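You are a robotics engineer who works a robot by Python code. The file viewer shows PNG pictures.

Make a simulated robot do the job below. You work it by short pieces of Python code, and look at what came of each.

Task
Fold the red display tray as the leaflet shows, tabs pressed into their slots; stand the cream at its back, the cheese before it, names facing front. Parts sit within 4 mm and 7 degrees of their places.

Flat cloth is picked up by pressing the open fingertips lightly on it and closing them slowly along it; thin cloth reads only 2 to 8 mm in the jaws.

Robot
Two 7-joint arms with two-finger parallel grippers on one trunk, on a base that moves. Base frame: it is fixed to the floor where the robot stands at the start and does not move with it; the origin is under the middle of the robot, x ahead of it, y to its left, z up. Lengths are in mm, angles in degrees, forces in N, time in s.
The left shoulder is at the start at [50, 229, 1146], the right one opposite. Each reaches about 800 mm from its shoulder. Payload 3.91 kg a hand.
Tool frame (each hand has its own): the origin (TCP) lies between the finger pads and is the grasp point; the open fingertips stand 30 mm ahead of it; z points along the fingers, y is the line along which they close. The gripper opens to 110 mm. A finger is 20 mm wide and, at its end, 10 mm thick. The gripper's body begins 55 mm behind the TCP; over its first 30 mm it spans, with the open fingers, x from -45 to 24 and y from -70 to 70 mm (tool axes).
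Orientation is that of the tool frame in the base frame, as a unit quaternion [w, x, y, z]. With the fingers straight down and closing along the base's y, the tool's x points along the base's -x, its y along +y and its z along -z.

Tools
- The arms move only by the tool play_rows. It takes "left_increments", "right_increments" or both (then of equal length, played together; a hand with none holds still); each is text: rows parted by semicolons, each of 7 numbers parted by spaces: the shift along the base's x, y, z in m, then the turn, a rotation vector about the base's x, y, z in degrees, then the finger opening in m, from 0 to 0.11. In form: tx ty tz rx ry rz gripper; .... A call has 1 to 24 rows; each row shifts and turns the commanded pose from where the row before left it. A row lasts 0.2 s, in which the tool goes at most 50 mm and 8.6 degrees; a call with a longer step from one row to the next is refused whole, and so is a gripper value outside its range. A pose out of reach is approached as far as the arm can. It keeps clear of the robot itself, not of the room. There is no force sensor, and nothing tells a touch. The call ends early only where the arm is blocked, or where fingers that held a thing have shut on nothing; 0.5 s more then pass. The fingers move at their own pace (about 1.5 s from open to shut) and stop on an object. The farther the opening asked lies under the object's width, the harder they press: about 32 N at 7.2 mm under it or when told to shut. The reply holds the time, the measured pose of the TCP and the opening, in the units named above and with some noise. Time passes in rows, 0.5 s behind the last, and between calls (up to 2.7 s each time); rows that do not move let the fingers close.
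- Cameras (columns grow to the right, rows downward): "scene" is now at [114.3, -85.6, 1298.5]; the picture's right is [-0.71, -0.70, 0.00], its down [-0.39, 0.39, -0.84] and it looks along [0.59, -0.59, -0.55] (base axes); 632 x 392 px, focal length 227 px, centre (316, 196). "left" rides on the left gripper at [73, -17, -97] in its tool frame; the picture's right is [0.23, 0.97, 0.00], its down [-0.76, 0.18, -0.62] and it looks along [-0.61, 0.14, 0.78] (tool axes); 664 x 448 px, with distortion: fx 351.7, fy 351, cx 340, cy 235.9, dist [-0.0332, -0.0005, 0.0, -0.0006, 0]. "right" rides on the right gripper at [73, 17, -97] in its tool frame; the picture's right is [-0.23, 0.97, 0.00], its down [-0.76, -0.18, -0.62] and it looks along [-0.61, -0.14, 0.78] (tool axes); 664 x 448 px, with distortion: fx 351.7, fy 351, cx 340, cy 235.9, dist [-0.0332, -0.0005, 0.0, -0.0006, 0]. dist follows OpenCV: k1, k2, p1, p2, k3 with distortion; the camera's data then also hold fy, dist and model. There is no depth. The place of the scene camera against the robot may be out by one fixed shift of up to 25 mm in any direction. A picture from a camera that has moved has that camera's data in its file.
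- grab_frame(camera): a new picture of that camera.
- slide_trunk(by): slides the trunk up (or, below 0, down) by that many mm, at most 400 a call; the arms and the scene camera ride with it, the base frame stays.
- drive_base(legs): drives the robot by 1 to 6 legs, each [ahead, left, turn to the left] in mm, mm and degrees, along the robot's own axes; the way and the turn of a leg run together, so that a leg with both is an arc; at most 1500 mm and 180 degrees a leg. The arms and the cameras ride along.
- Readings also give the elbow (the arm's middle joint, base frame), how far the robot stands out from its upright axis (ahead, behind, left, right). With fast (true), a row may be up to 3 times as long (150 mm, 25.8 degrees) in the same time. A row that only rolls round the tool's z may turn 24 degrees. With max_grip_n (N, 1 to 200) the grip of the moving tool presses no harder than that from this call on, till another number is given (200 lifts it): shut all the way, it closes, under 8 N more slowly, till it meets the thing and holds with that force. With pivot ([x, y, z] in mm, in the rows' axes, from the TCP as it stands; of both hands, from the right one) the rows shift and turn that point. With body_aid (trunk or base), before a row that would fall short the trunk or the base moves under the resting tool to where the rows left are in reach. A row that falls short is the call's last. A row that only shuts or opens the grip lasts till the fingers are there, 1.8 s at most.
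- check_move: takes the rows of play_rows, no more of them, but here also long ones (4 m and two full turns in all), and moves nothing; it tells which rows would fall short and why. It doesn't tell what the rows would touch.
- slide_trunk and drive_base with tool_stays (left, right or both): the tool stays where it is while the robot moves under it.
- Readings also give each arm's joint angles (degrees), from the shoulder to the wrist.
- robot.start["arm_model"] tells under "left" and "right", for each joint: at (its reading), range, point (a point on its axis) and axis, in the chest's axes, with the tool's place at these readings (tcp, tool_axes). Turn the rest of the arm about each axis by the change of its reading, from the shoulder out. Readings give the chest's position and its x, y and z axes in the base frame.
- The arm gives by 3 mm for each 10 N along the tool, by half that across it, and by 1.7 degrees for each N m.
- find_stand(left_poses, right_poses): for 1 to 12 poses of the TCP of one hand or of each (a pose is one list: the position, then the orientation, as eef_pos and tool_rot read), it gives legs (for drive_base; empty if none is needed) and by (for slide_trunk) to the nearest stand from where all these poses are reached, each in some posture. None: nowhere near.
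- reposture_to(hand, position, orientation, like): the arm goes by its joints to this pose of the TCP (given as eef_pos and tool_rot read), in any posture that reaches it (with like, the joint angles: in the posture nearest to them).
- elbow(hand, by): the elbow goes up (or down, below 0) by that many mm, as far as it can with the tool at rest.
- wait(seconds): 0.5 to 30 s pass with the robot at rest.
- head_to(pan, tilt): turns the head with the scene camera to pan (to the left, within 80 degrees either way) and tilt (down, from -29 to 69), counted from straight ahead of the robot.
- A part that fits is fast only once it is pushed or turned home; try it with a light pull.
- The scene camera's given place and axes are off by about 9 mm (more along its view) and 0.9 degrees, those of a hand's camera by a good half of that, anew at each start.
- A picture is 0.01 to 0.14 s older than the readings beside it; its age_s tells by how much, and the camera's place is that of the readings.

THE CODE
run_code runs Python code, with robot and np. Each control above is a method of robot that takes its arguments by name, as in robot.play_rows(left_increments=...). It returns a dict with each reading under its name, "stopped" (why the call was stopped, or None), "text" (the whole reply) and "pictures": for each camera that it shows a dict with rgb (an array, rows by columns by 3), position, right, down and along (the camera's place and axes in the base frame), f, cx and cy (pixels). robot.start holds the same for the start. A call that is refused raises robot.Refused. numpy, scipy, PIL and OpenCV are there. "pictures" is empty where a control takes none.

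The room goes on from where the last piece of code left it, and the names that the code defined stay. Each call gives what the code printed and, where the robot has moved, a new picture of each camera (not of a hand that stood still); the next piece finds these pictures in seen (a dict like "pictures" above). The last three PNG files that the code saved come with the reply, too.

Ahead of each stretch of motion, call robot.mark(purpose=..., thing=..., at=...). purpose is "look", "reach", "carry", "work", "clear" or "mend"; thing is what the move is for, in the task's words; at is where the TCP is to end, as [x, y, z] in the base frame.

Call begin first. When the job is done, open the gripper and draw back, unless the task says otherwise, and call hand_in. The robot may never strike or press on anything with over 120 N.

Request:
begin()

```text
The code runs in /workdir/runs/start0.
t: 0.0
left_eef_pos: [411.9, -62.6, 1172.0]
left_tool_rot: [0.0, 0.0, 1.0, 0.0]
left_finger_gap: 110.0
left_joint angles: [118.9, 1.4, -87.4, 73.6, -62.8, 100.7, -104.5]
left_elbow: [321.4, 219.8, 1295.9]
right_eef_pos: [260.3, -368.5, 1137.3]
right_tool_rot: [0.001, -0.001, 1.0, -0.001]
right_finger_gap: 109.9
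right_joint angles: [27.0, 98.7, 9.1, 126.4, -60.2, 113.2, -138.8]
right_elbow: [44.8, -536.6, 1199.0]
trunk travel left (down, up): [-366.0, 137.0]
robot x, y, heading: [0.4, 0.8, -0.1]
stands out: [457.0, 295.0, 295.0, 602.0]
chest position: [1.0, -0.8, 1147.2]
chest axes: [[1.0, 0.0, 0.0], [0.0, 1.0, 0.0], [0.0, 0.0, 1.0]]
head pan, tilt: [-45.2, 33.2]
at 0 s; pictures: scene, right, left
```

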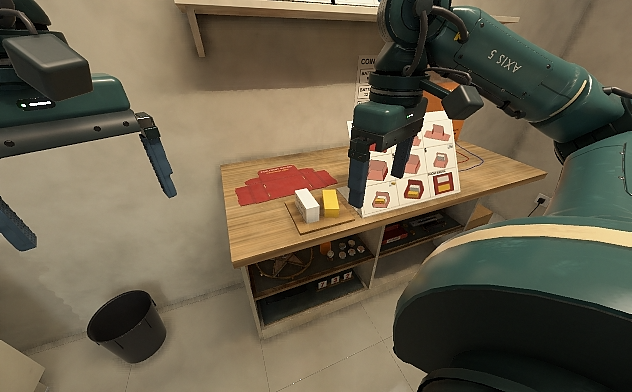

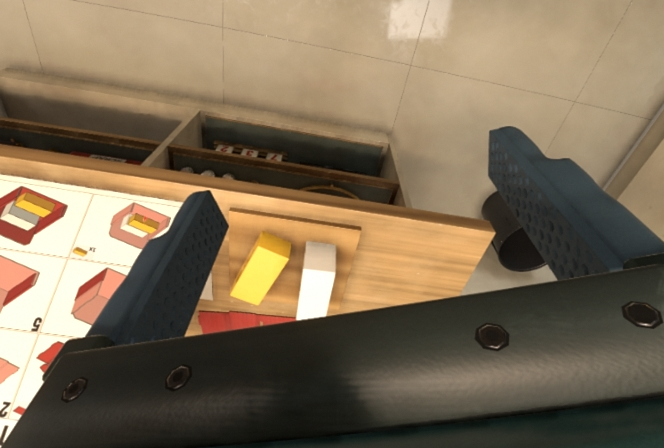

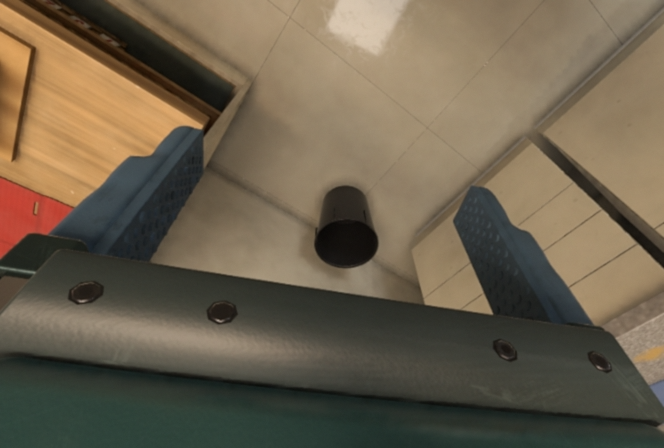

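```python
import cv2, json
from PIL import Image
s=robot.start
print({k:(v if k not in('pictures','text') else '...') for k,v in s.items()})
for k,p in s['pictures'].items():
    print(k,{a:b for a,b in p.items() if a!='rgb'})
def save(im,name,crop=None,sc=3):
    a=im['rgb'] if isinstance(im,dict) else im
    if crop: a=a[crop[1]:crop[3],crop[0]:crop[2]]
    a=cv2.resize(np.ascontiguousarray(a),None,fx=sc,fy=sc,interpolation=cv2.INTER_CUBIC)
    Image.fromarray(a).save(name)
save(s['pictures']['scene'],'a.png',(200,80,560,280),4)
```

```text
{'stopped': None, 'text': '...', 't': 0.0, 'left_eef_pos': [411.9, -62.6, 1172.0], 'left_tool_rot': [0.0, 0.0, 1.0, 0.0], 'left_finger_gap': 110.0, 'left_joint angles': [118.9, 1.4, -87.4, 73.6, -62.8, 100.7, -104.5], 'left_elbow': [321.4, 219.8, 1295.9], 'right_eef_pos': [260.3, -368.5, 1137.3], 'right_tool_rot': [0.001, -0.001, 1.0, -0.001], 'right_finger_gap': 109.9, 'right_joint angles': [27.0, 98.7, 9.1, 126.4, -60.2, 113.2, -138.8], 'right_elbow': [44.8, -536.6, 1199.0], 'trunk travel left (down, up)': [-366.0, 137.0], 'robot x, y, heading': [0.4, 0.8, -0.1], 'stands out': [457.0, 295.0, 295.0, 602.0], 'chest position': [1.0, -0.8, 1147.2], 'chest axes': [[1.0, 0.0, 0.0], [0.0, 1.0, 0.0], [0.0, 0.0, 1.0]], 'head pan, tilt': [-45.2, 33.2], 'pictures': '...', 'arm_model': {'left': {'at': [118.94, 1.38, -87.44, 73.63, -62.77, 100.65, -104.47], 'range': [[-66.0, 170.0], [-23.0, 147.0], [-147.0, 147.0], [2.0, 144.0], [-164.0, 164.0], [-115.0, 115.0], [-172.0, 172.0]], 'point': [[50.0, 164.6, 0.0], [50.0, 229.0, 0.0], [131.4, 231.2, 45.0], [321.2, 216.5, 151.0], [361.6, 131.2, 177.7], [411.8, -62.9, 215.5], [411.8, -62.9, 160.5]], 'axis': [[0.0, -1.0, 0.0], [-0.4839, 0.0, 0.8751], [-0.8749, -0.024, -0.4838], [0.4844, -0.0447, -0.8737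], [-0.246, 0.9514, -0.185], [0.9682, 0.2503, 0.0001], [-0.0002, 0.0002, 1.0]], 'slides': [False, False, False, False, False, False, False], 'tcp': [411.8, -62.9, 25.5], 'tool_axes': [[-1.0, -0.0004, -0.0002], [-0.0004, 1.0, -0.0002], [0.0002, -0.0002, -1.0]]}, 'right': {'at': [26.99, 98.67, 9.11, 126.42, -60.22, 113.2, -138.85], 'range': [[-66.0, 170.0], [-23.0, 147.0], [-147.0, 147.0], [2.0, 144.0], [-164.0, 164.0], [-115.0, 115.0], [-172.0, 172.0]], 'point': [[50.0, -164.6, 0.0], [50.0, -229.0, 0.0], [43.6, -320.9, 12.5], [45.0, -535.0, 53.4], [119.8, -492.4, 100.3], [260.9, -368.8, 180.4], [260.9, -368.8, 125.4]], 'axis': [[0.0, -1.0, 0.0], [-0.8911, 0.0, -0.4538], [-0.0684, -0.9886, 0.1344], [-0.584, 0.1489, 0.798], [0.6915, 0.6061, 0.393], [-0.6591, 0.7521, -0.0003], [-0.0007, -0.0009, -1.0]], 'slides': [False, False, False, False, False, False, False], 'tcp': [260.8, -368.9, -9.6], 'tool_axes': [[-1.0, -0.0013, 0.0007], [-0.0013, 1.0, -0.0009], [-0.0007, -0.0009, -1.0]]}}}
scene {'position': array([ 114.3,  -85.6, 1298.5]), 'right': array([-0.7099, -0.7043,  0.    ]), 'down': array([-0.3859,  0.389 , -0.8365]), 'along': array([ 0.5892, -0.5939, -0.5479]), 'f': 226.9, 'cx': 316.0, 'cy': 196.0, 'age_s': 0.047}
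right {'position': array([ 189. , -352.3, 1233.9]), 'right': array([ 0.2263,  0.974 , -0.002 ]), 'down': array([ 0.7622, -0.1759,  0.623 ]), 'along': array([ 0.6065, -0.1425, -0.7822]), 'f': 351.7, 'cx': 340.0, 'cy': 235.9, 'fy': 351.0, 'dist': array([-0.0332, -0.0005,  0.    , -0.0006,  0.    ]), 'model': 'radial', 'age_s': 0.026}
left {'position': array([ 337.8,  -81.1, 1268.3]), 'right': array([-2.286e-01,  9.736e-01, -9.000e-04]), 'down': array([0.761 , 0.1793, 0.6234]), 'along': array([ 0.6071,  0.1418, -0.7819]), 'f': 351.7, 'cx': 340.0, 'cy': 235.9, 'fy': 351.0, 'dist': array([-0.0332, -0.0005,  0.    , -0.0006,  0.    ]), 'model': 'radial', 'age_s': 0.026}
at 0 s; pictures: a.png
```

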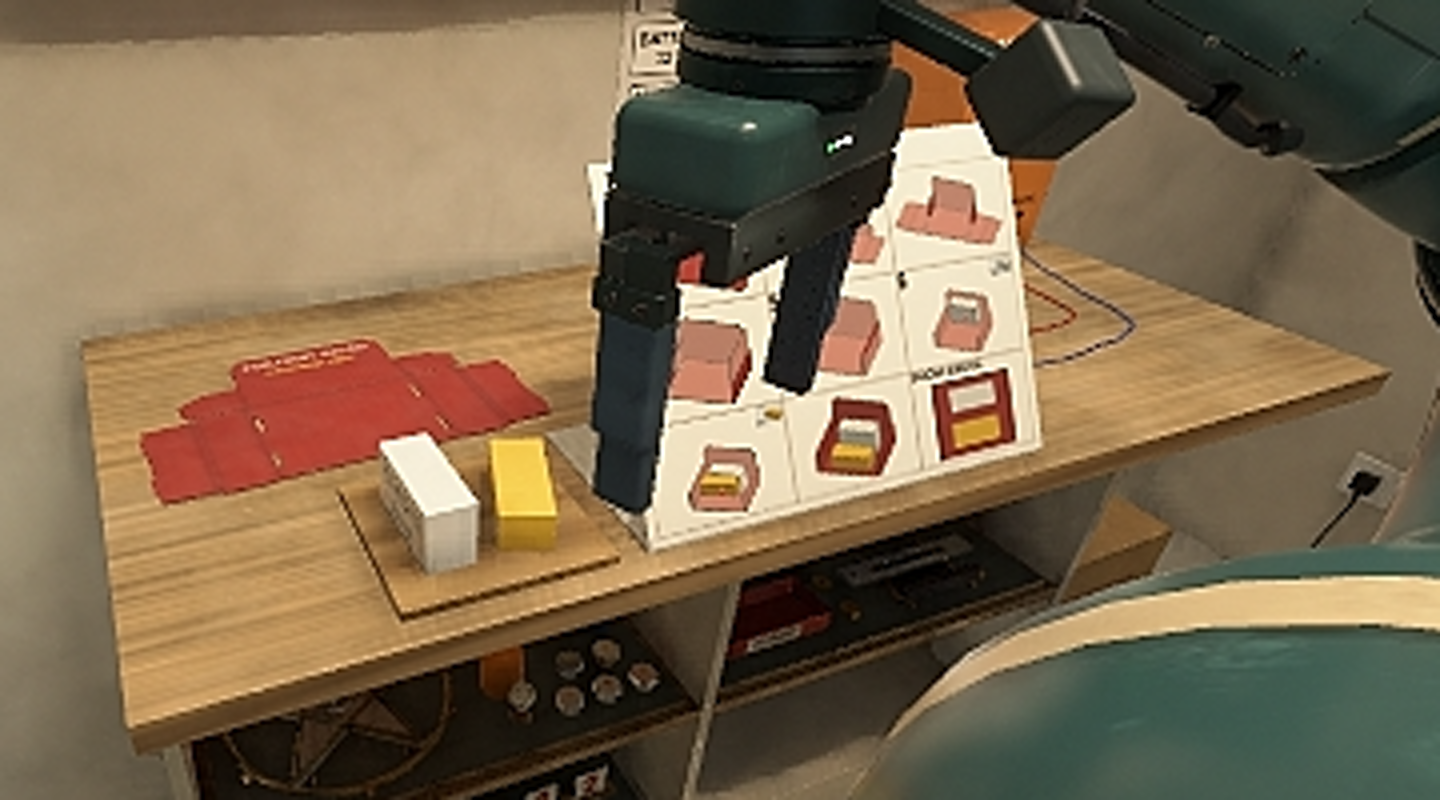

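```python
from scipy.spatial.transform import Rotation as Rot
np.set_printoptions(precision=1,suppress=True,linewidth=150)
def ray(p,u,v):
    if 'dist' in p:
        K=np.array([[p['f'],0,p['cx']],[0,p['fy'],p['cy']],[0,0,1]])
        x,y=cv2.undistortPoints(np.array([[[u,v]]],float),K,np.array(p['dist'],float))[0,0]
    else:
        x,y=(u-p['cx'])/p['f'],(v-p['cy'])/p['f']
    d=x*np.array(p['right'])+y*np.array(p['down'])+np.array(p['along'])
    return np.array(p['position'],float),d/np.linalg.norm(d)
def onz(p,u,v,z):
    o,d=ray(p,u,v); return o+d*(z-o[2])/d[2]
def tri(*obs):
    A=np.zeros((3,3));b=np.zeros(3);R=[]
    for p,u,v in obs:
        o,d=ray(p,u,v);M=np.eye(3)-np.outer(d,d);A+=M;b+=M@o;R.append((o,M))
    X=np.linalg.solve(A,b)
    return X,[round(float(np.linalg.norm(M@(X-o))),1) for o,M in R]
def proj(p,X):
    X=np.atleast_2d(np.array(X,float))-np.array(p['position'])
    c=np.stack([X@np.array(p['right']),X@np.array(p['down']),X@np.array(p['along'])],1)
    x=c[:,0]/c[:,2];y=c[:,1]/c[:,2]
    if 'dist' in p:
        k1,k2,p1,p2,k3=p['dist'];r2=x*x+y*y;f=1+k1*r2+k2*r2**2+k3*r2**3
        x,y=x*f+2*p1*x*y+p2*(r2+2*x*x),y*f+p1*(r2+2*y*y)+2*p2*x*y
    return np.stack([p['cx']+p['f']*x,p['cy']+p.get('fy',p['f'])*y],1)
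P=s['pictures'];S=P['scene'];Rr=P['right'];L=P['left']
print(tri((S,232.7,261.7),(Rr,494,232)))
print(tri((S,300.5,233.5),(Rr,360,229)))
print(tri((S,354.5,219.5),(Rr,229,210)))
z=tri((S,232.7,261.7),(Rr,494,232))[0][2]
for n,(u,v) in dict(FL=(131,727),FR=(1388,372),BL=(82,341),b1=(160,503),b2=(140,435),b3=(550,410),b4=(497,360),h1=(235,362),h2=(378,340),lf1=(652,549),lf2=(1041,447)).items():
    print(n,onz(S,200+u/4,80+v/4,z))
save(Rr['rgb'][::-1,::-1],'b.png',None,2)
```

```text
(array([ 529.9, -211.5,  850.8]), [1.9, 1.9])
(array([ 476.1, -391.4,  861.4]), [3.0, 3.0])
(array([ 408. , -550.4,  859.7]), [2.4, 2.4])
FL [ 532.3 -211.8  850.8]
FR [   23.  -1391.1   850.8]
BL [1083.1 -446.4  850.8]
b1 [ 735.7 -347.3  850.8]
b2 [ 848.7 -390.5  850.8]
b3 [ 604.  -700.2  850.8]
b4 [ 716.1 -743.3  850.8]
h1 [ 914.9 -539.2  850.8]
h2 [ 846.5 -684.8  850.8]
lf1 [ 404.6 -588.4  850.8]
lf2 [ 236.4 -968.   850.8]
at 0 s; pictures: b.png
```

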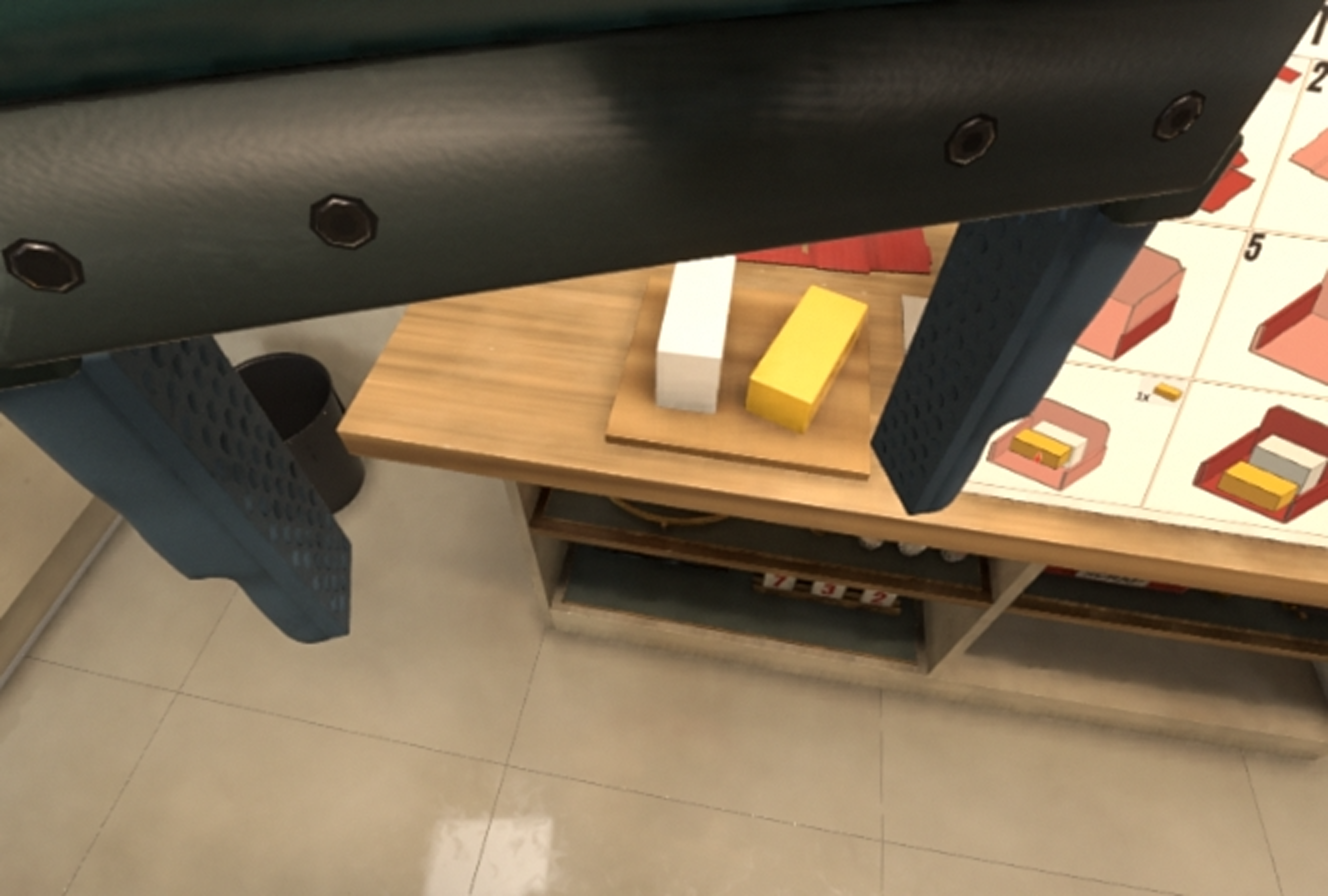

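```python
th=np.radians(-23.2);A=np.array([np.cos(th),np.sin(th),0]);Lf=np.array([-np.sin(th),np.cos(th),0]);Z=np.array([0,0,1.])
def onplane(p,u,v,n,c):
    o,d=ray(p,u,v); return o+d*(c-o@n)/(d@n)
T=lambda X:np.array([X@A,X@Lf,X[2]])
print(T(onplane(S,346.75,121.25,Lf,-381)),T(onplane(S,445,110.75,Lf,-796)))
# shelf on wall, bin
print(T(onz(S,263,338,0)),T(onz(S,132,350,0)))
print(T(onplane(S,203,57,A,1172)),T(onplane(S,195,12,A,1172)))
print(robot.start['text'])
```

```text
[ 749.8 -381.  1112. ] [ 764.2 -796.  1104.5]
[799.6   4.4   0. ] [994.1 638.5   0. ]
[1172.   -15.8 1269.7] [1172.   -23.3 1395.6]
t: 0.0
left_eef_pos: [411.9, -62.6, 1172.0]
left_tool_rot: [0.0, 0.0, 1.0, 0.0]
left_finger_gap: 110.0
left_joint angles: [118.9, 1.4, -87.4, 73.6, -62.8, 100.7, -104.5]
left_elbow: [321.4, 219.8, 1295.9]
right_eef_pos: [260.3, -368.5, 1137.3]
right_tool_rot: [0.001, -0.001, 1.0, -0.001]
right_finger_gap: 109.9
right_joint angles: [27.0, 98.7, 9.1, 126.4, -60.2, 113.2, -138.8]
right_elbow: [44.8, -536.6, 1199.0]
trunk travel left (down, up): [-366.0, 137.0]
robot x, y, heading: [0.4, 0.8, -0.1]
stands out: [457.0, 295.0, 295.0, 602.0]
chest position: [1.0, -0.8, 1147.2]
chest axes: [[1.0, 0.0, 0.0], [0.0, 1.0, 0.0], [0.0, 0.0, 1.0]]
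head pan, tilt: [-45.2, 33.2]
at 0 s; pictures: none, as the robot has not moved
```

```python
robot.mark(purpose="look",thing="room between the robot and the bench",at=[260,-368,1137])
r=robot.head_to(pan=0,tilt=66)
print(r['text'])
```

```text
t: 1.5
left_eef_pos: [411.9, -62.6, 1172.0]
left_tool_rot: [0.0, 0.0, 1.0, 0.0]
left_finger_gap: 110.0
left_joint angles: [118.9, 1.4, -87.4, 73.6, -62.8, 100.6, -104.5]
left_elbow: [321.4, 219.8, 1295.9]
right_eef_pos: [260.3, -368.5, 1137.3]
right_tool_rot: [0.001, -0.001, 1.0, 0.0]
right_finger_gap: 109.9
right_joint angles: [27.0, 98.7, 9.1, 126.4, -60.2, 113.2, -138.8]
right_elbow: [44.8, -536.6, 1199.0]
trunk travel left (down, up): [-366.0, 137.0]
robot x, y, heading: [0.4, 0.8, -0.1]
stands out: [457.0, 295.0, 295.0, 602.0]
chest position: [1.0, -0.8, 1147.2]
chest axes: [[1.0, 0.0, 0.0], [0.0, 1.0, 0.0], [0.0, 0.0, 1.0]]
head pan, tilt: [0.0, 65.9]
at 2 s; pictures: scene
```

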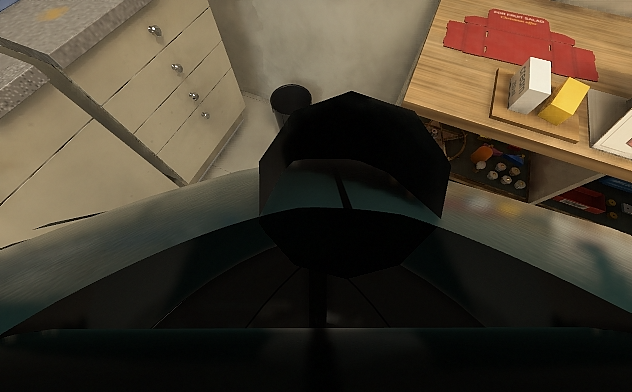

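```python
p=seen['scene'];print({a:b for a,b in p.items() if a!='rgb'})
S1=p
save(p,'a.png',(420,0,632,150),6)
def W(a,l,z): return a*A+l*Lf+z*Z
def quat(R):
    q=Rot.from_matrix(R).as_quat(); return [q[3],q[0],q[1],q[2]]
Rt=np.stack([A,Lf,Z],1)
R0=Rt@np.diag([-1,1,-1.])
for a in (880,950,1000,1050):
    print(a,robot.find_stand(left_poses=[list(W(a,-130,900))+quat(R0)],right_poses=[list(W(a,-300,900))+quat(R0)])['text'])
```

```text
{'position': array([ 104.3,   -0.1, 1241.2]), 'right': array([-0., -1.,  0.]), 'down': array([-0.9,  0. , -0.4]), 'along': array([ 0.4, -0. , -0.9]), 'f': 226.9, 'cx': 316.0, 'cy': 196.0, 'age_s': 0.042}
880 legs: [[300.0, -375.0, 0.0], [0.0, 0.0, -15.0]]
by: 0.0
950 legs: [[300.0, -375.0, 0.0], [0.0, 0.0, -15.0]]
by: 0.0
1000 legs: [[300.0, -375.0, 0.0], [0.0, 0.0, -15.0]]
by: 0.0
1050 legs: None
by: None
at 2 s; pictures: scene, a.png
```

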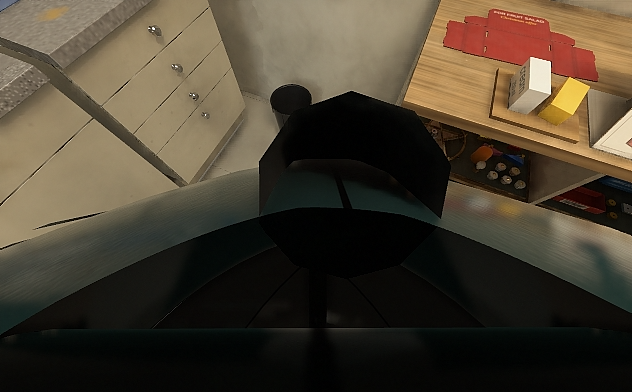

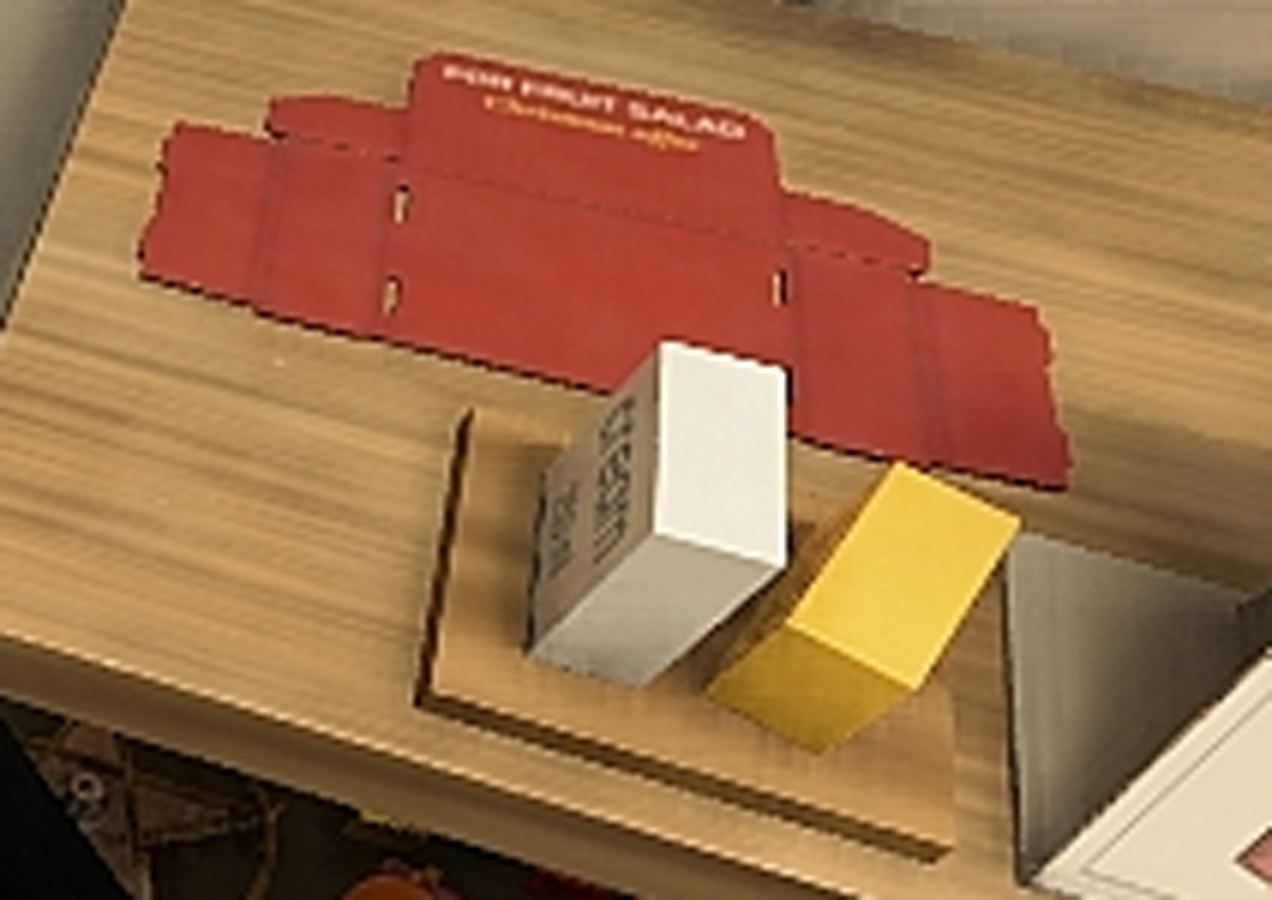

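```python
d=W(410,-217,0)[:2]-np.array([0.4,0.8]);t=np.radians(-23.1)
V=np.array([[np.sin(t),-(1-np.cos(t))],[1-np.cos(t),np.sin(t)]])/t
leg=np.linalg.solve(V,d);print(leg)
robot.mark(purpose="reach",thing="red display tray",at=[float(v) for v in W(822,-280,1172)])
robot.head_to(pan=-20,tilt=42)
r=robot.drive_base(legs=[[float(leg[0]),float(leg[1]),-23.1]])
print(r['text'])
```

```text
[ 359.9 -298.2]
t: 6.0
left_eef_pos: [637.6, -580.2, 1171.5]
left_tool_rot: [0.0, 0.206, 0.979, 0.0]
left_finger_gap: 110.0
left_joint angles: [118.9, 1.4, -87.4, 73.6, -62.8, 100.7, -104.5]
left_elbow: [672.2, -287.3, 1299.0]
right_eef_pos: [376.3, -799.2, 1138.1]
right_tool_rot: [-0.001, 0.206, 0.978, -0.001]
right_finger_gap: 109.9
right_joint angles: [27.0, 98.7, 9.1, 126.4, -60.2, 113.2, -138.9]
right_elbow: [112.9, -863.3, 1202.1]
trunk travel left (down, up): [-366.0, 137.0]
robot x, y, heading: [285.0, -357.8, -24.1]
stands out: [456.0, 295.0, 295.0, 602.0]
chest position: [286.8, -356.4, 1146.7]
chest axes: [[0.9146, -0.4043, 0.0007], [0.4043, 0.9146, -0.0005], [-0.0004, 0.0007, 1.0]]
head pan, tilt: [-20.0, 42.0]
at 6 s; pictures: scene, right, left
```

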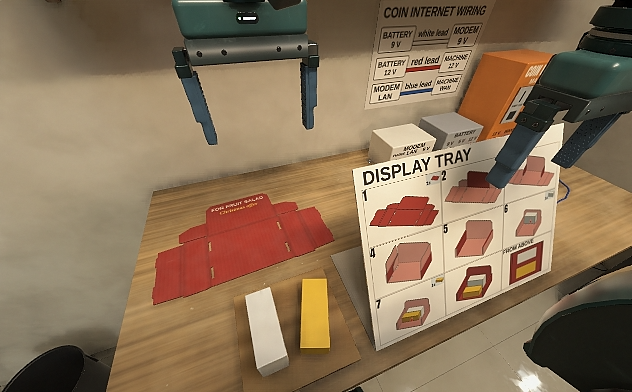

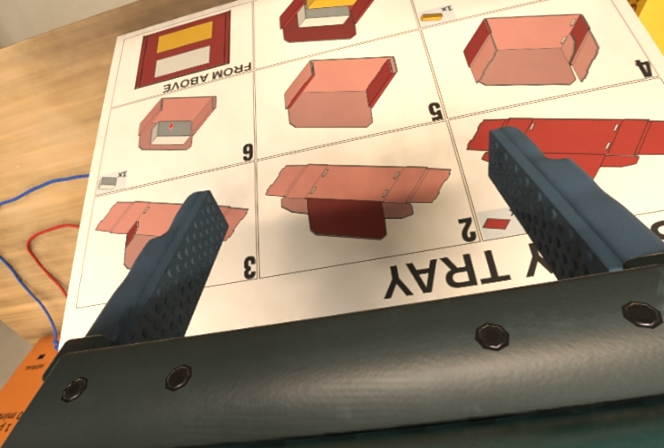

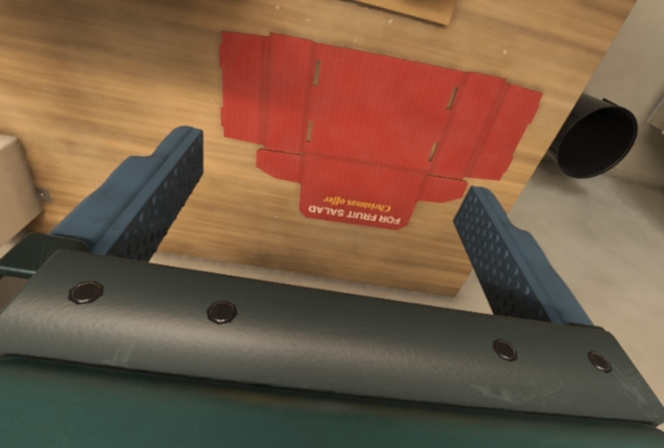

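```python
def avg(cam,n=6):
    ps=[robot.grab_frame(camera=cam)['pictures'][cam] for i in range(n)]
    p=dict(ps[-1]);p['rgb']=np.clip(np.mean([q['rgb'].astype(float) for q in ps],0)+.5,0,255).astype(np.uint8)
    for k in('position','right','down','along'): p[k]=np.mean([q[k] for q in ps],0)
    return p
S2=avg('scene');R2=avg('right');L2=avg('left')
save(R2['rgb'][::-1,::-1],'a.png',(0,180,420,448),4)
save(S2,'b.png',(340,130,580,360),5)
save(L2['rgb'][::-1,::-1],'c.png',(100,200,470,440),4)
```

```text
at 6 s; pictures: a.png, b.png, c.png
```

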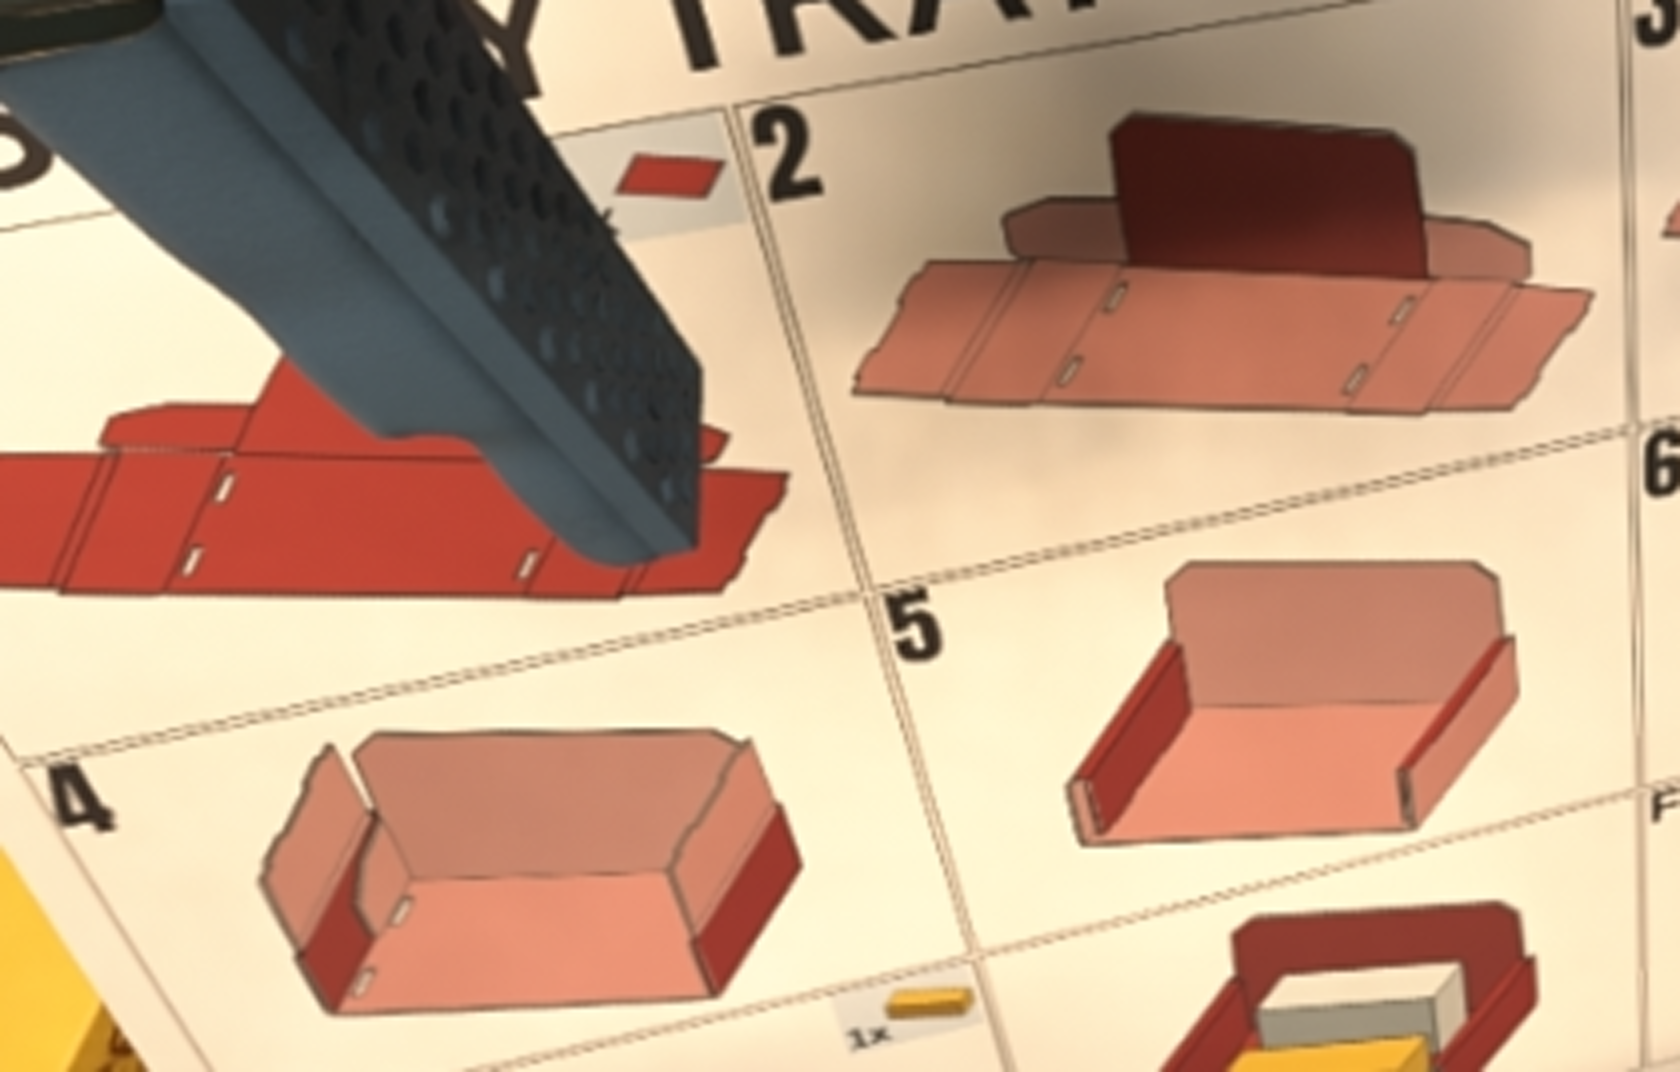

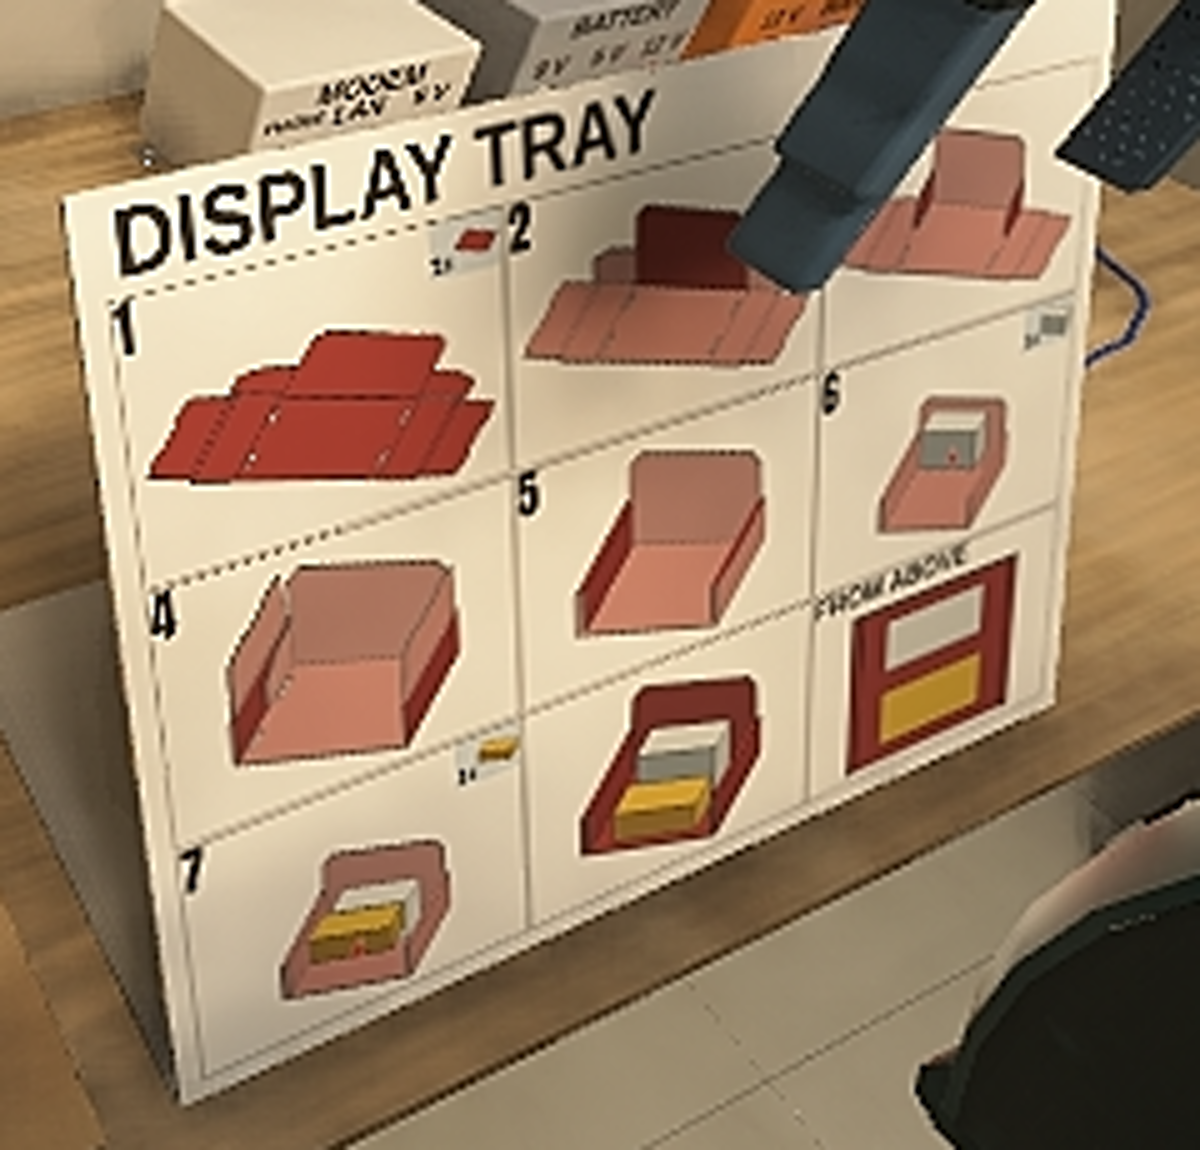

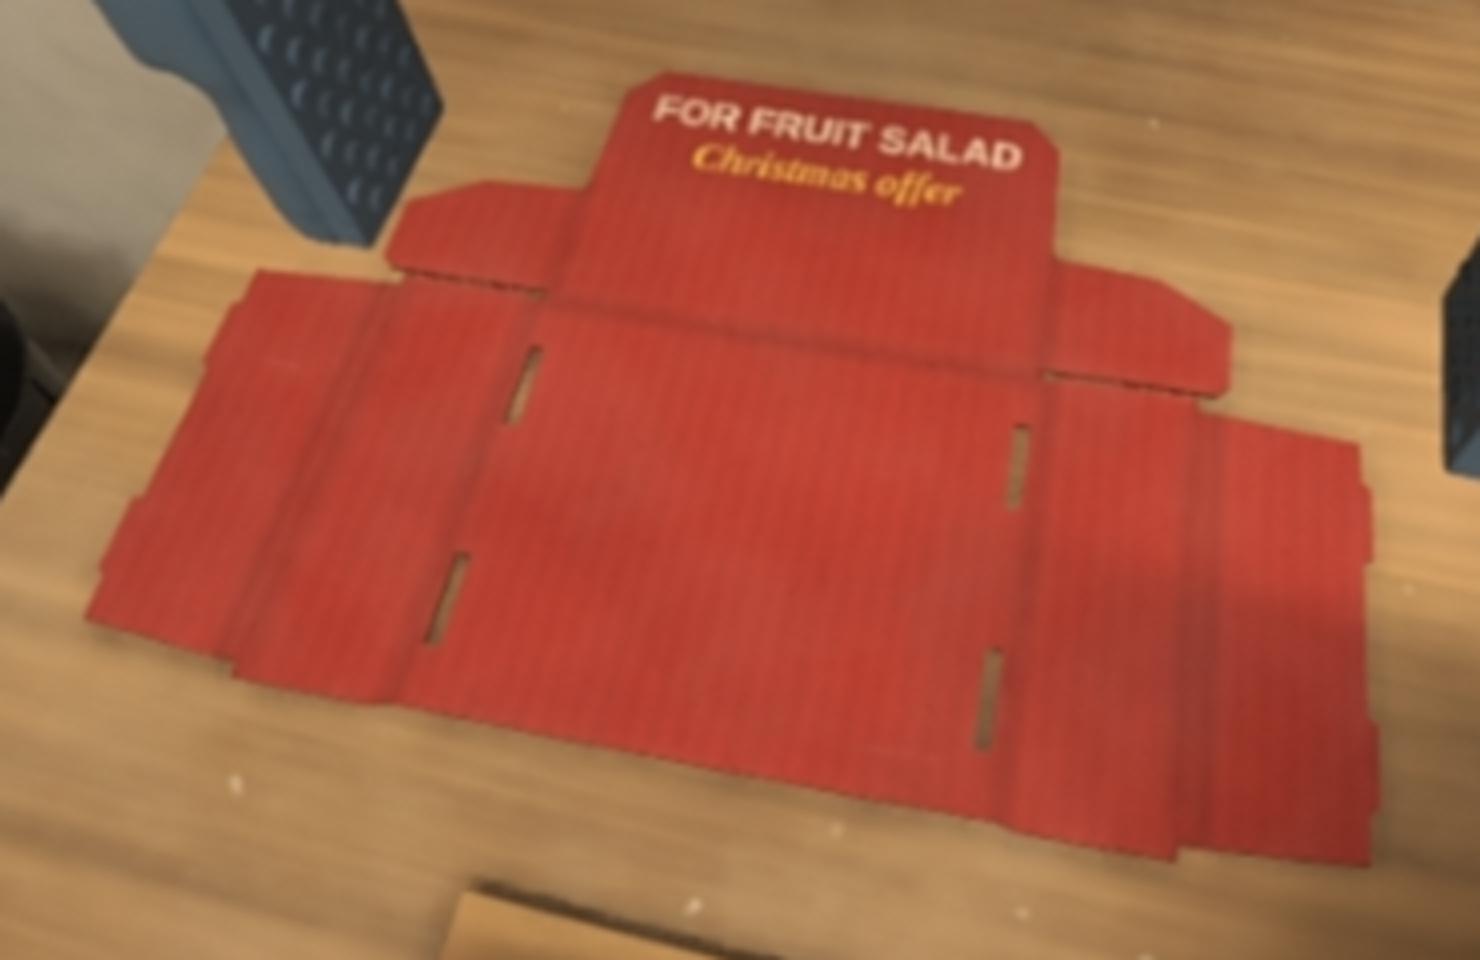

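```python
def Lc(u,v): # coordinates in c.png -> raw pixel
    return 663-(100+(u+.5)/4-.5),447-(200+(v+.5)/4-.5)
save(S2,'a.png',(140,180,350,320),7)
save(R2['rgb'][::-1,::-1],'b.png',(390,240,600,448),6)
def ortho(p,z,a0,a1,l0,l1,sc=3,name=None,grid=10,Wf=None):
    Wf=Wf or W
    aa,ll=np.meshgrid(np.arange(a1,a0,-1/sc),np.arange(l1,l0,-1/sc),indexing='ij')
    o=Wf(0,0,z);ea=Wf(1,0,z)-o;el=Wf(0,1,z)-o
    X=o+aa.reshape(-1,1)*ea+ll.reshape(-1,1)*el
    uv=proj(p,X).astype(np.float32)
    im=cv2.remap(p['rgb'],uv[:,0].reshape(aa.shape),uv[:,1].reshape(aa.shape),cv2.INTER_CUBIC)
    if name: Image.fromarray(im).save(name)
    return im
ortho(L2,853,780,1080,-440,0,3,'c.png');
```

```text
at 6 s; pictures: a.png, b.png, c.png
```

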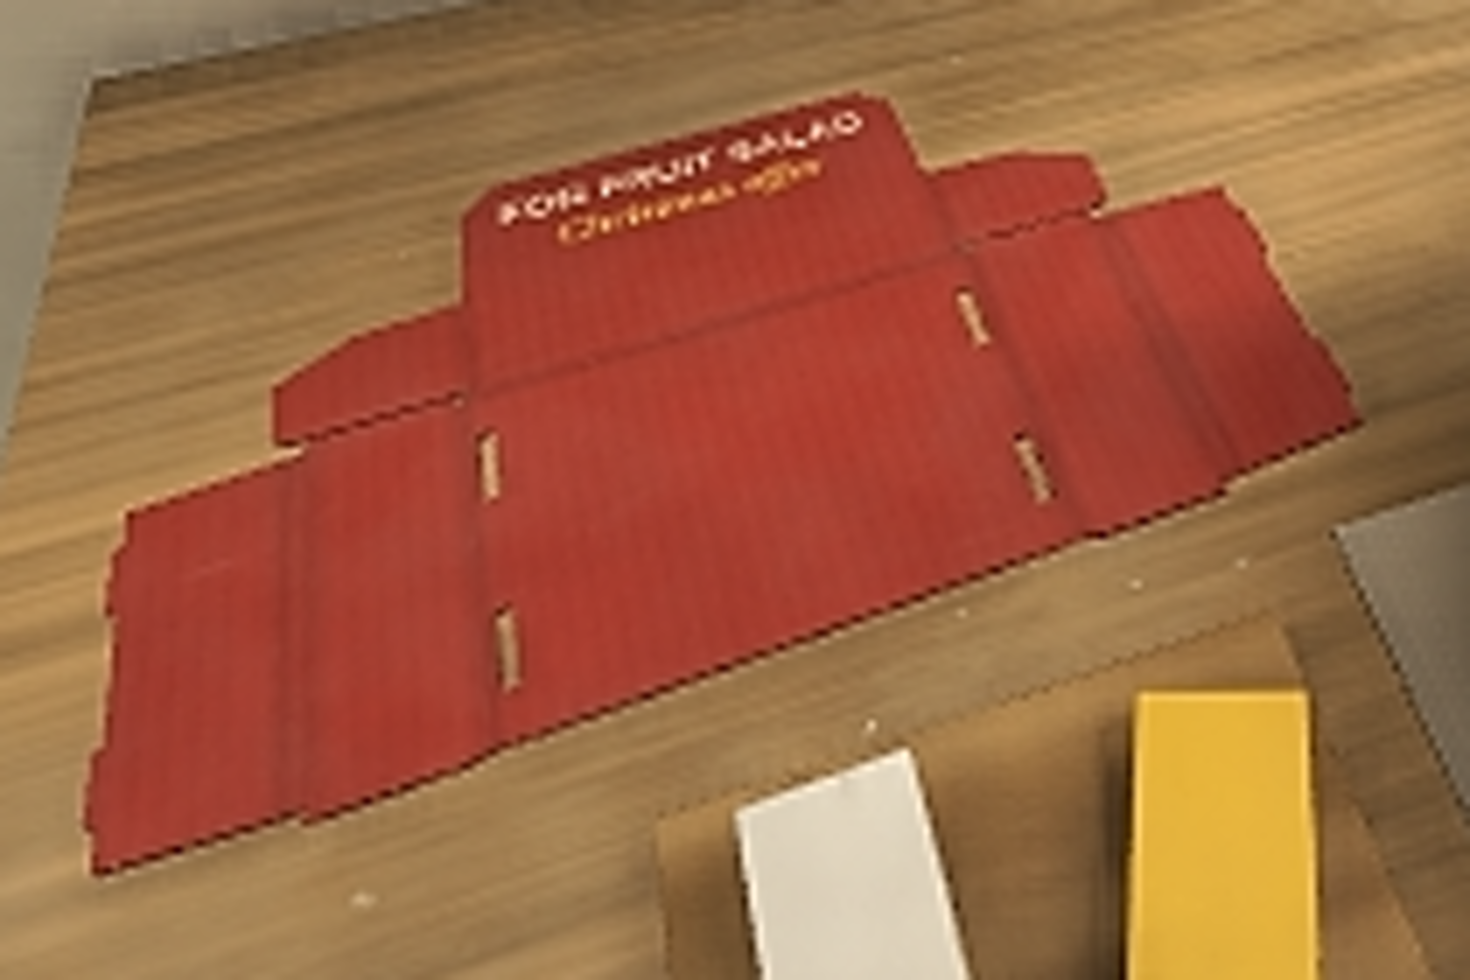

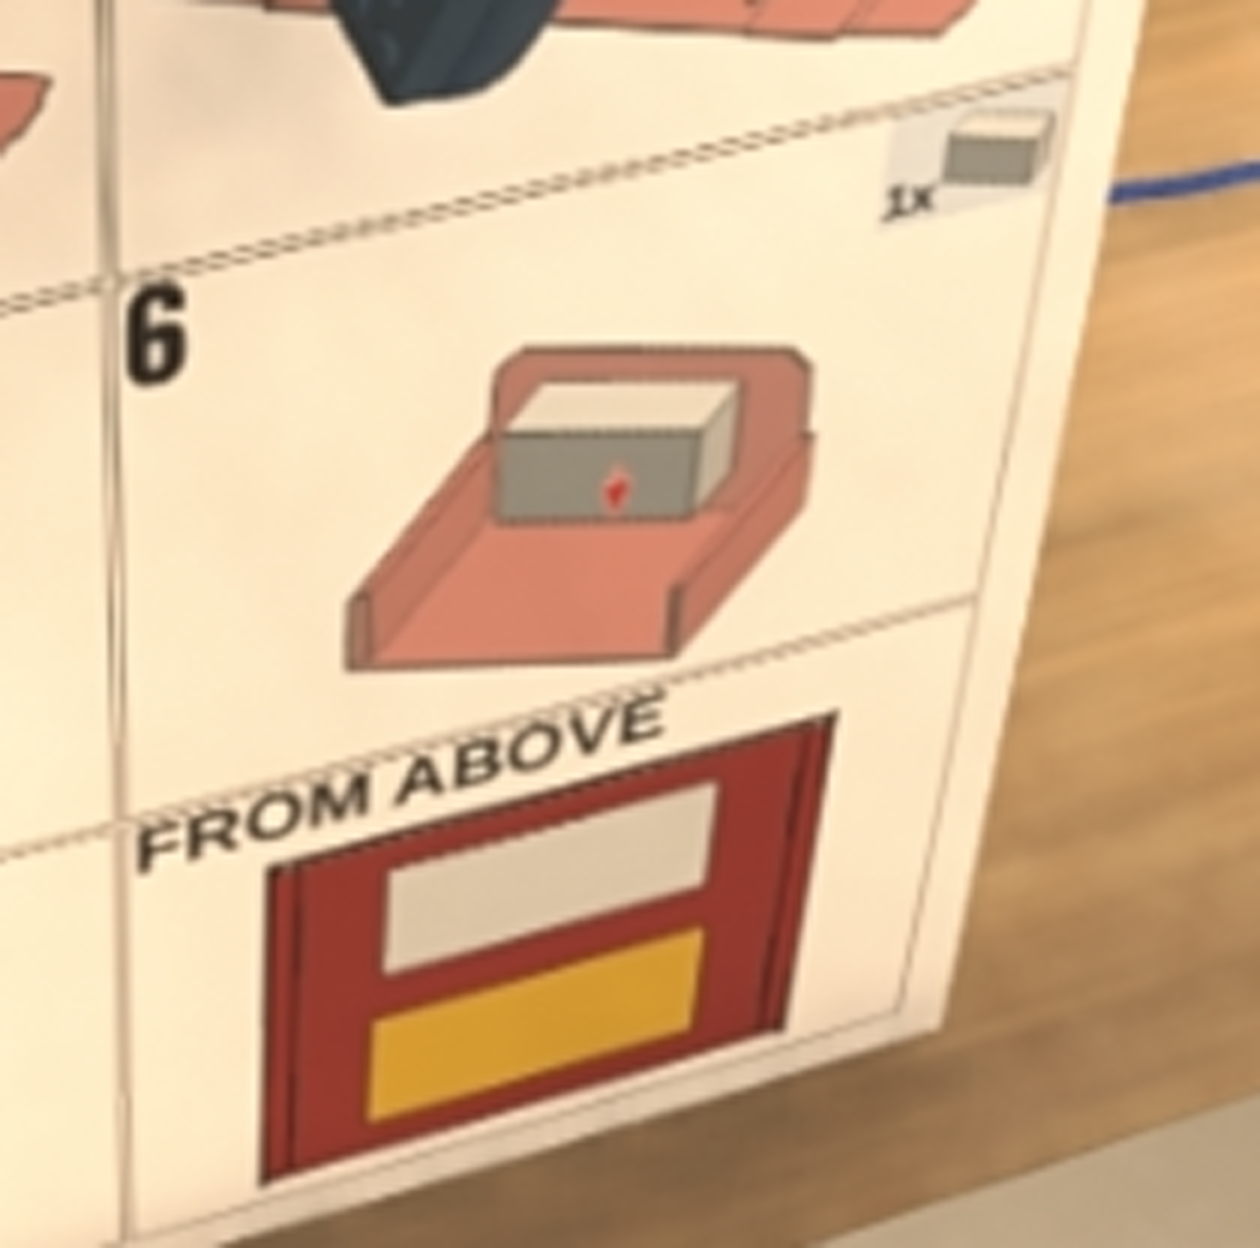

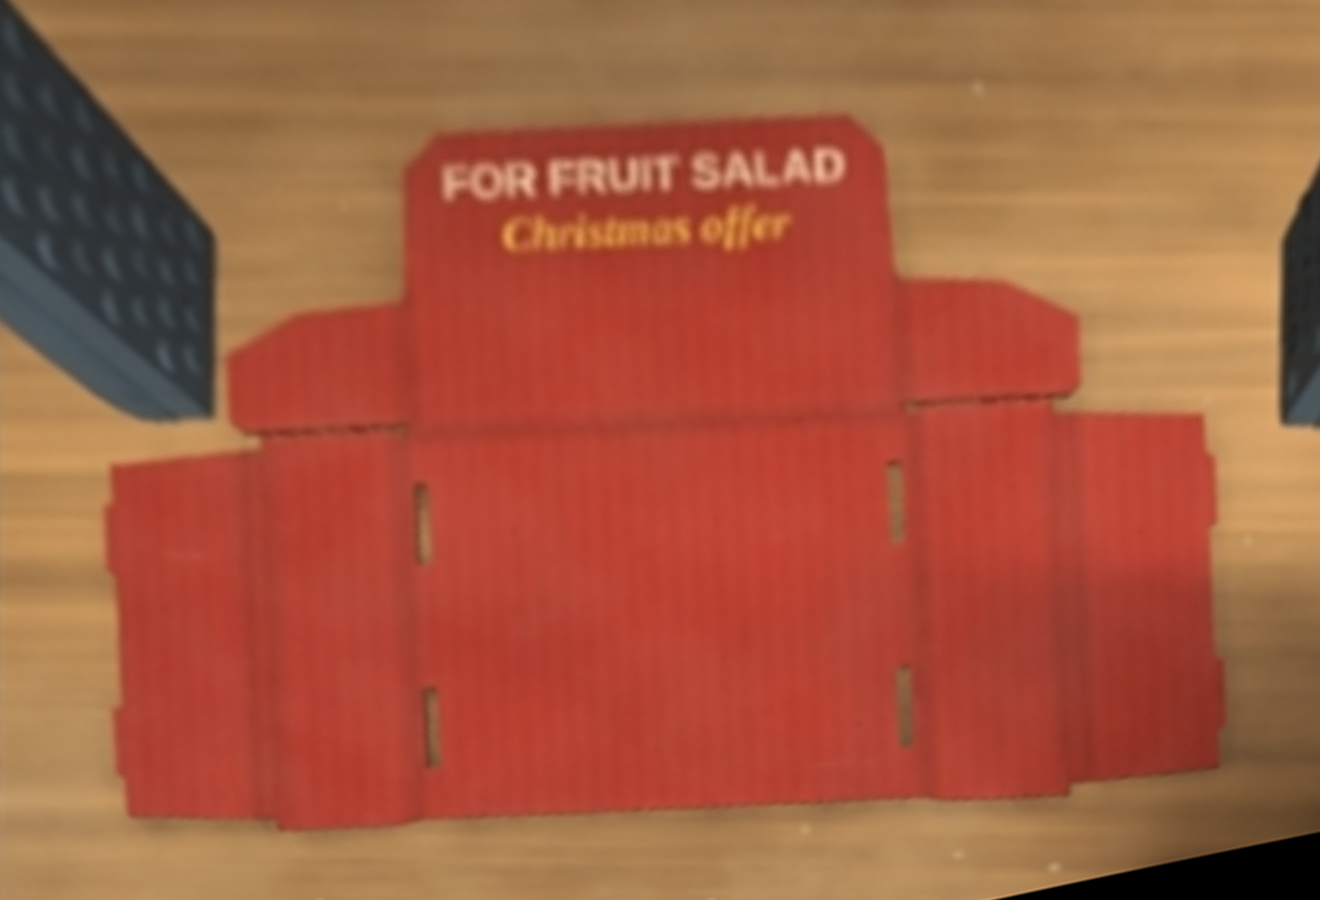

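```python
def cr(x0,y0,sc): return lambda u,v:(x0+(u+.5)/sc-.5,y0+(v+.5)/sc-.5)
S2c=cr(140,180,7);S0c=cr(200,80,4);S1c=cr(420,0,6)
pts=dict(LF=((85,617),(93,876),(160,503),(139,275)),LB=((258,269),(127,513),(140,435),(177,122)),
RF=((1369,866),(1364,421),(550,411),(1067,490)),RB=((1359,444),(1223,186),(497,360),(1037,309)),
HL=((665,71),(492,187),None,(440,51)),HR=((1032,121),(858,90),None,(752,110)),
sBL=((523,384),(489,466),(260,425),(401,205)),sFL=((447,598),(508,649),(276,459),(391,296)),sBR=((1017,467),(973,318),(414,391),(779,287)),sFR=((989,699),(1034,468),None,None),
oLF=((234,677),(303,826),None,None),oRF=((1176,861),(1226,493),None,None),
eL=((409,202),(273,389),None,None),eR=((1231,325),(1090,156),None,None),
k1=((236,784),(363,899),None,(279,363)),k2=((694,906),(871,725),None,None),k3=((1022,912),(1136,583),None,None),k4=((837,828),(962,613),None,None),k5=((1154,123),(956,60),None,None))
for n,(a,b,c,d) in pts.items():
    ob=[(L2,*Lc(*a)),(S2,*S2c(*b))]
    X,e=tri(*ob)
    print(n,T(X),e,'| onz',T(onz(L2,*Lc(*a),852))[:2],T(onz(S2,*S2c(*b),852))[:2],T(onz(S,*S0c(*c),852))[:2] if c else '',T(onz(S1,*S1c(*d),852))[:2] if d else '')
```

```text
LF [810.  -35.9 847.7] [3.3, 3.3] | onz [808.5 -42.4] [809.  -34.5] [814.  -28.5] [794.4 -28.7]
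LB [925.8 -33.6 854.6] [3.9, 3.9] | onz [925.3 -36.5] [930.9 -28. ] [935.2 -23.5] [917.  -24.5]
RF [ 823.8 -406.   855.6] [0.7, 0.7] | onz [ 824.6 -406.2] [ 826.2 -408. ] [ 830.6 -403.7] [ 805.3 -398.9]
RB [ 937.6 -399.   861.9] [0.3, 0.3] | onz [ 942.4 -401.2] [ 947.  -402.7] [ 952.7 -400.1] [ 925.7 -395. ]
HL [1029.8 -145.9  863.2] [3.3, 3.3] | onz [1036.  -145.2] [1045.3 -139.7]  [1028.5 -134.5]
HR [1030.2 -282.   870.1] [1.4, 1.4] | onz [1042.7 -282.8] [1052.4 -281.9]  [1035.9 -278. ]
sBL [ 905.4 -138.8  855.2] [2.6, 2.6] | onz [ 905.7 -140.2] [ 909.5 -135.3] [ 911.1 -132.5] [ 892.5 -130.4]
sFL [ 838.2 -141.2  852.1] [2.2, 2.2] | onz [ 837.6 -143.4] [ 839.2 -138.9] [ 845.3 -133.9] [ 823.6 -133.6]
sBR [ 910.7 -297.5  857.5] [1.1, 1.1] | onz [ 912.7 -298.5] [ 915.8 -297. ] [ 920.  -292.7] [ 897.5 -290.8]
sFR [ 844.1 -300.9  855.3] [0.9, 0.9] | onz [ 844.7 -301.9] [ 846.6 -300.4]  
oLF [804.8 -87.5 847.9] [3.4, 3.4] | onz [803.4 -93.2] [803.9 -85.5]  
oRF [ 815.5 -355.9  852.3] [0.7, 0.7] | onz [ 815.4 -356.7] [ 815.8 -355.2]  
eL [960.5 -74.  857.1] [3.9, 3.9] | onz [961.5 -75.6] [968.4 -67.7]  
eR [ 968.7 -357.1  863.9] [0.4, 0.4] | onz [ 975.3 -359.3] [ 981.1 -359.7]  
k1 [ 779.2 -102.2  847.3] [2.6, 2.6] | onz [ 778.2 -107.2] [ 777.7 -101.2]  [758.8 -94.5]
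k2 [ 778.9 -235.3  850.5] [1.2, 1.2] | onz [ 778.5 -236.7] [ 778.4 -234.2]  
k3 [ 795.6 -318.9  851. ] [0.4, 0.4] | onz [ 795.4 -319.2] [ 795.1 -318.4]  
k4 [ 804.6 -267.3  850.3] [0.8, 0.8] | onz [ 804.2 -268.3] [ 803.8 -266.5]  
k5 [1044.1 -323.9  862.3] [1.7, 1.7] | onz [1051.3 -326.2] [1057.1 -323.9]
at 6 s; pictures: none, as the robot has not moved
```

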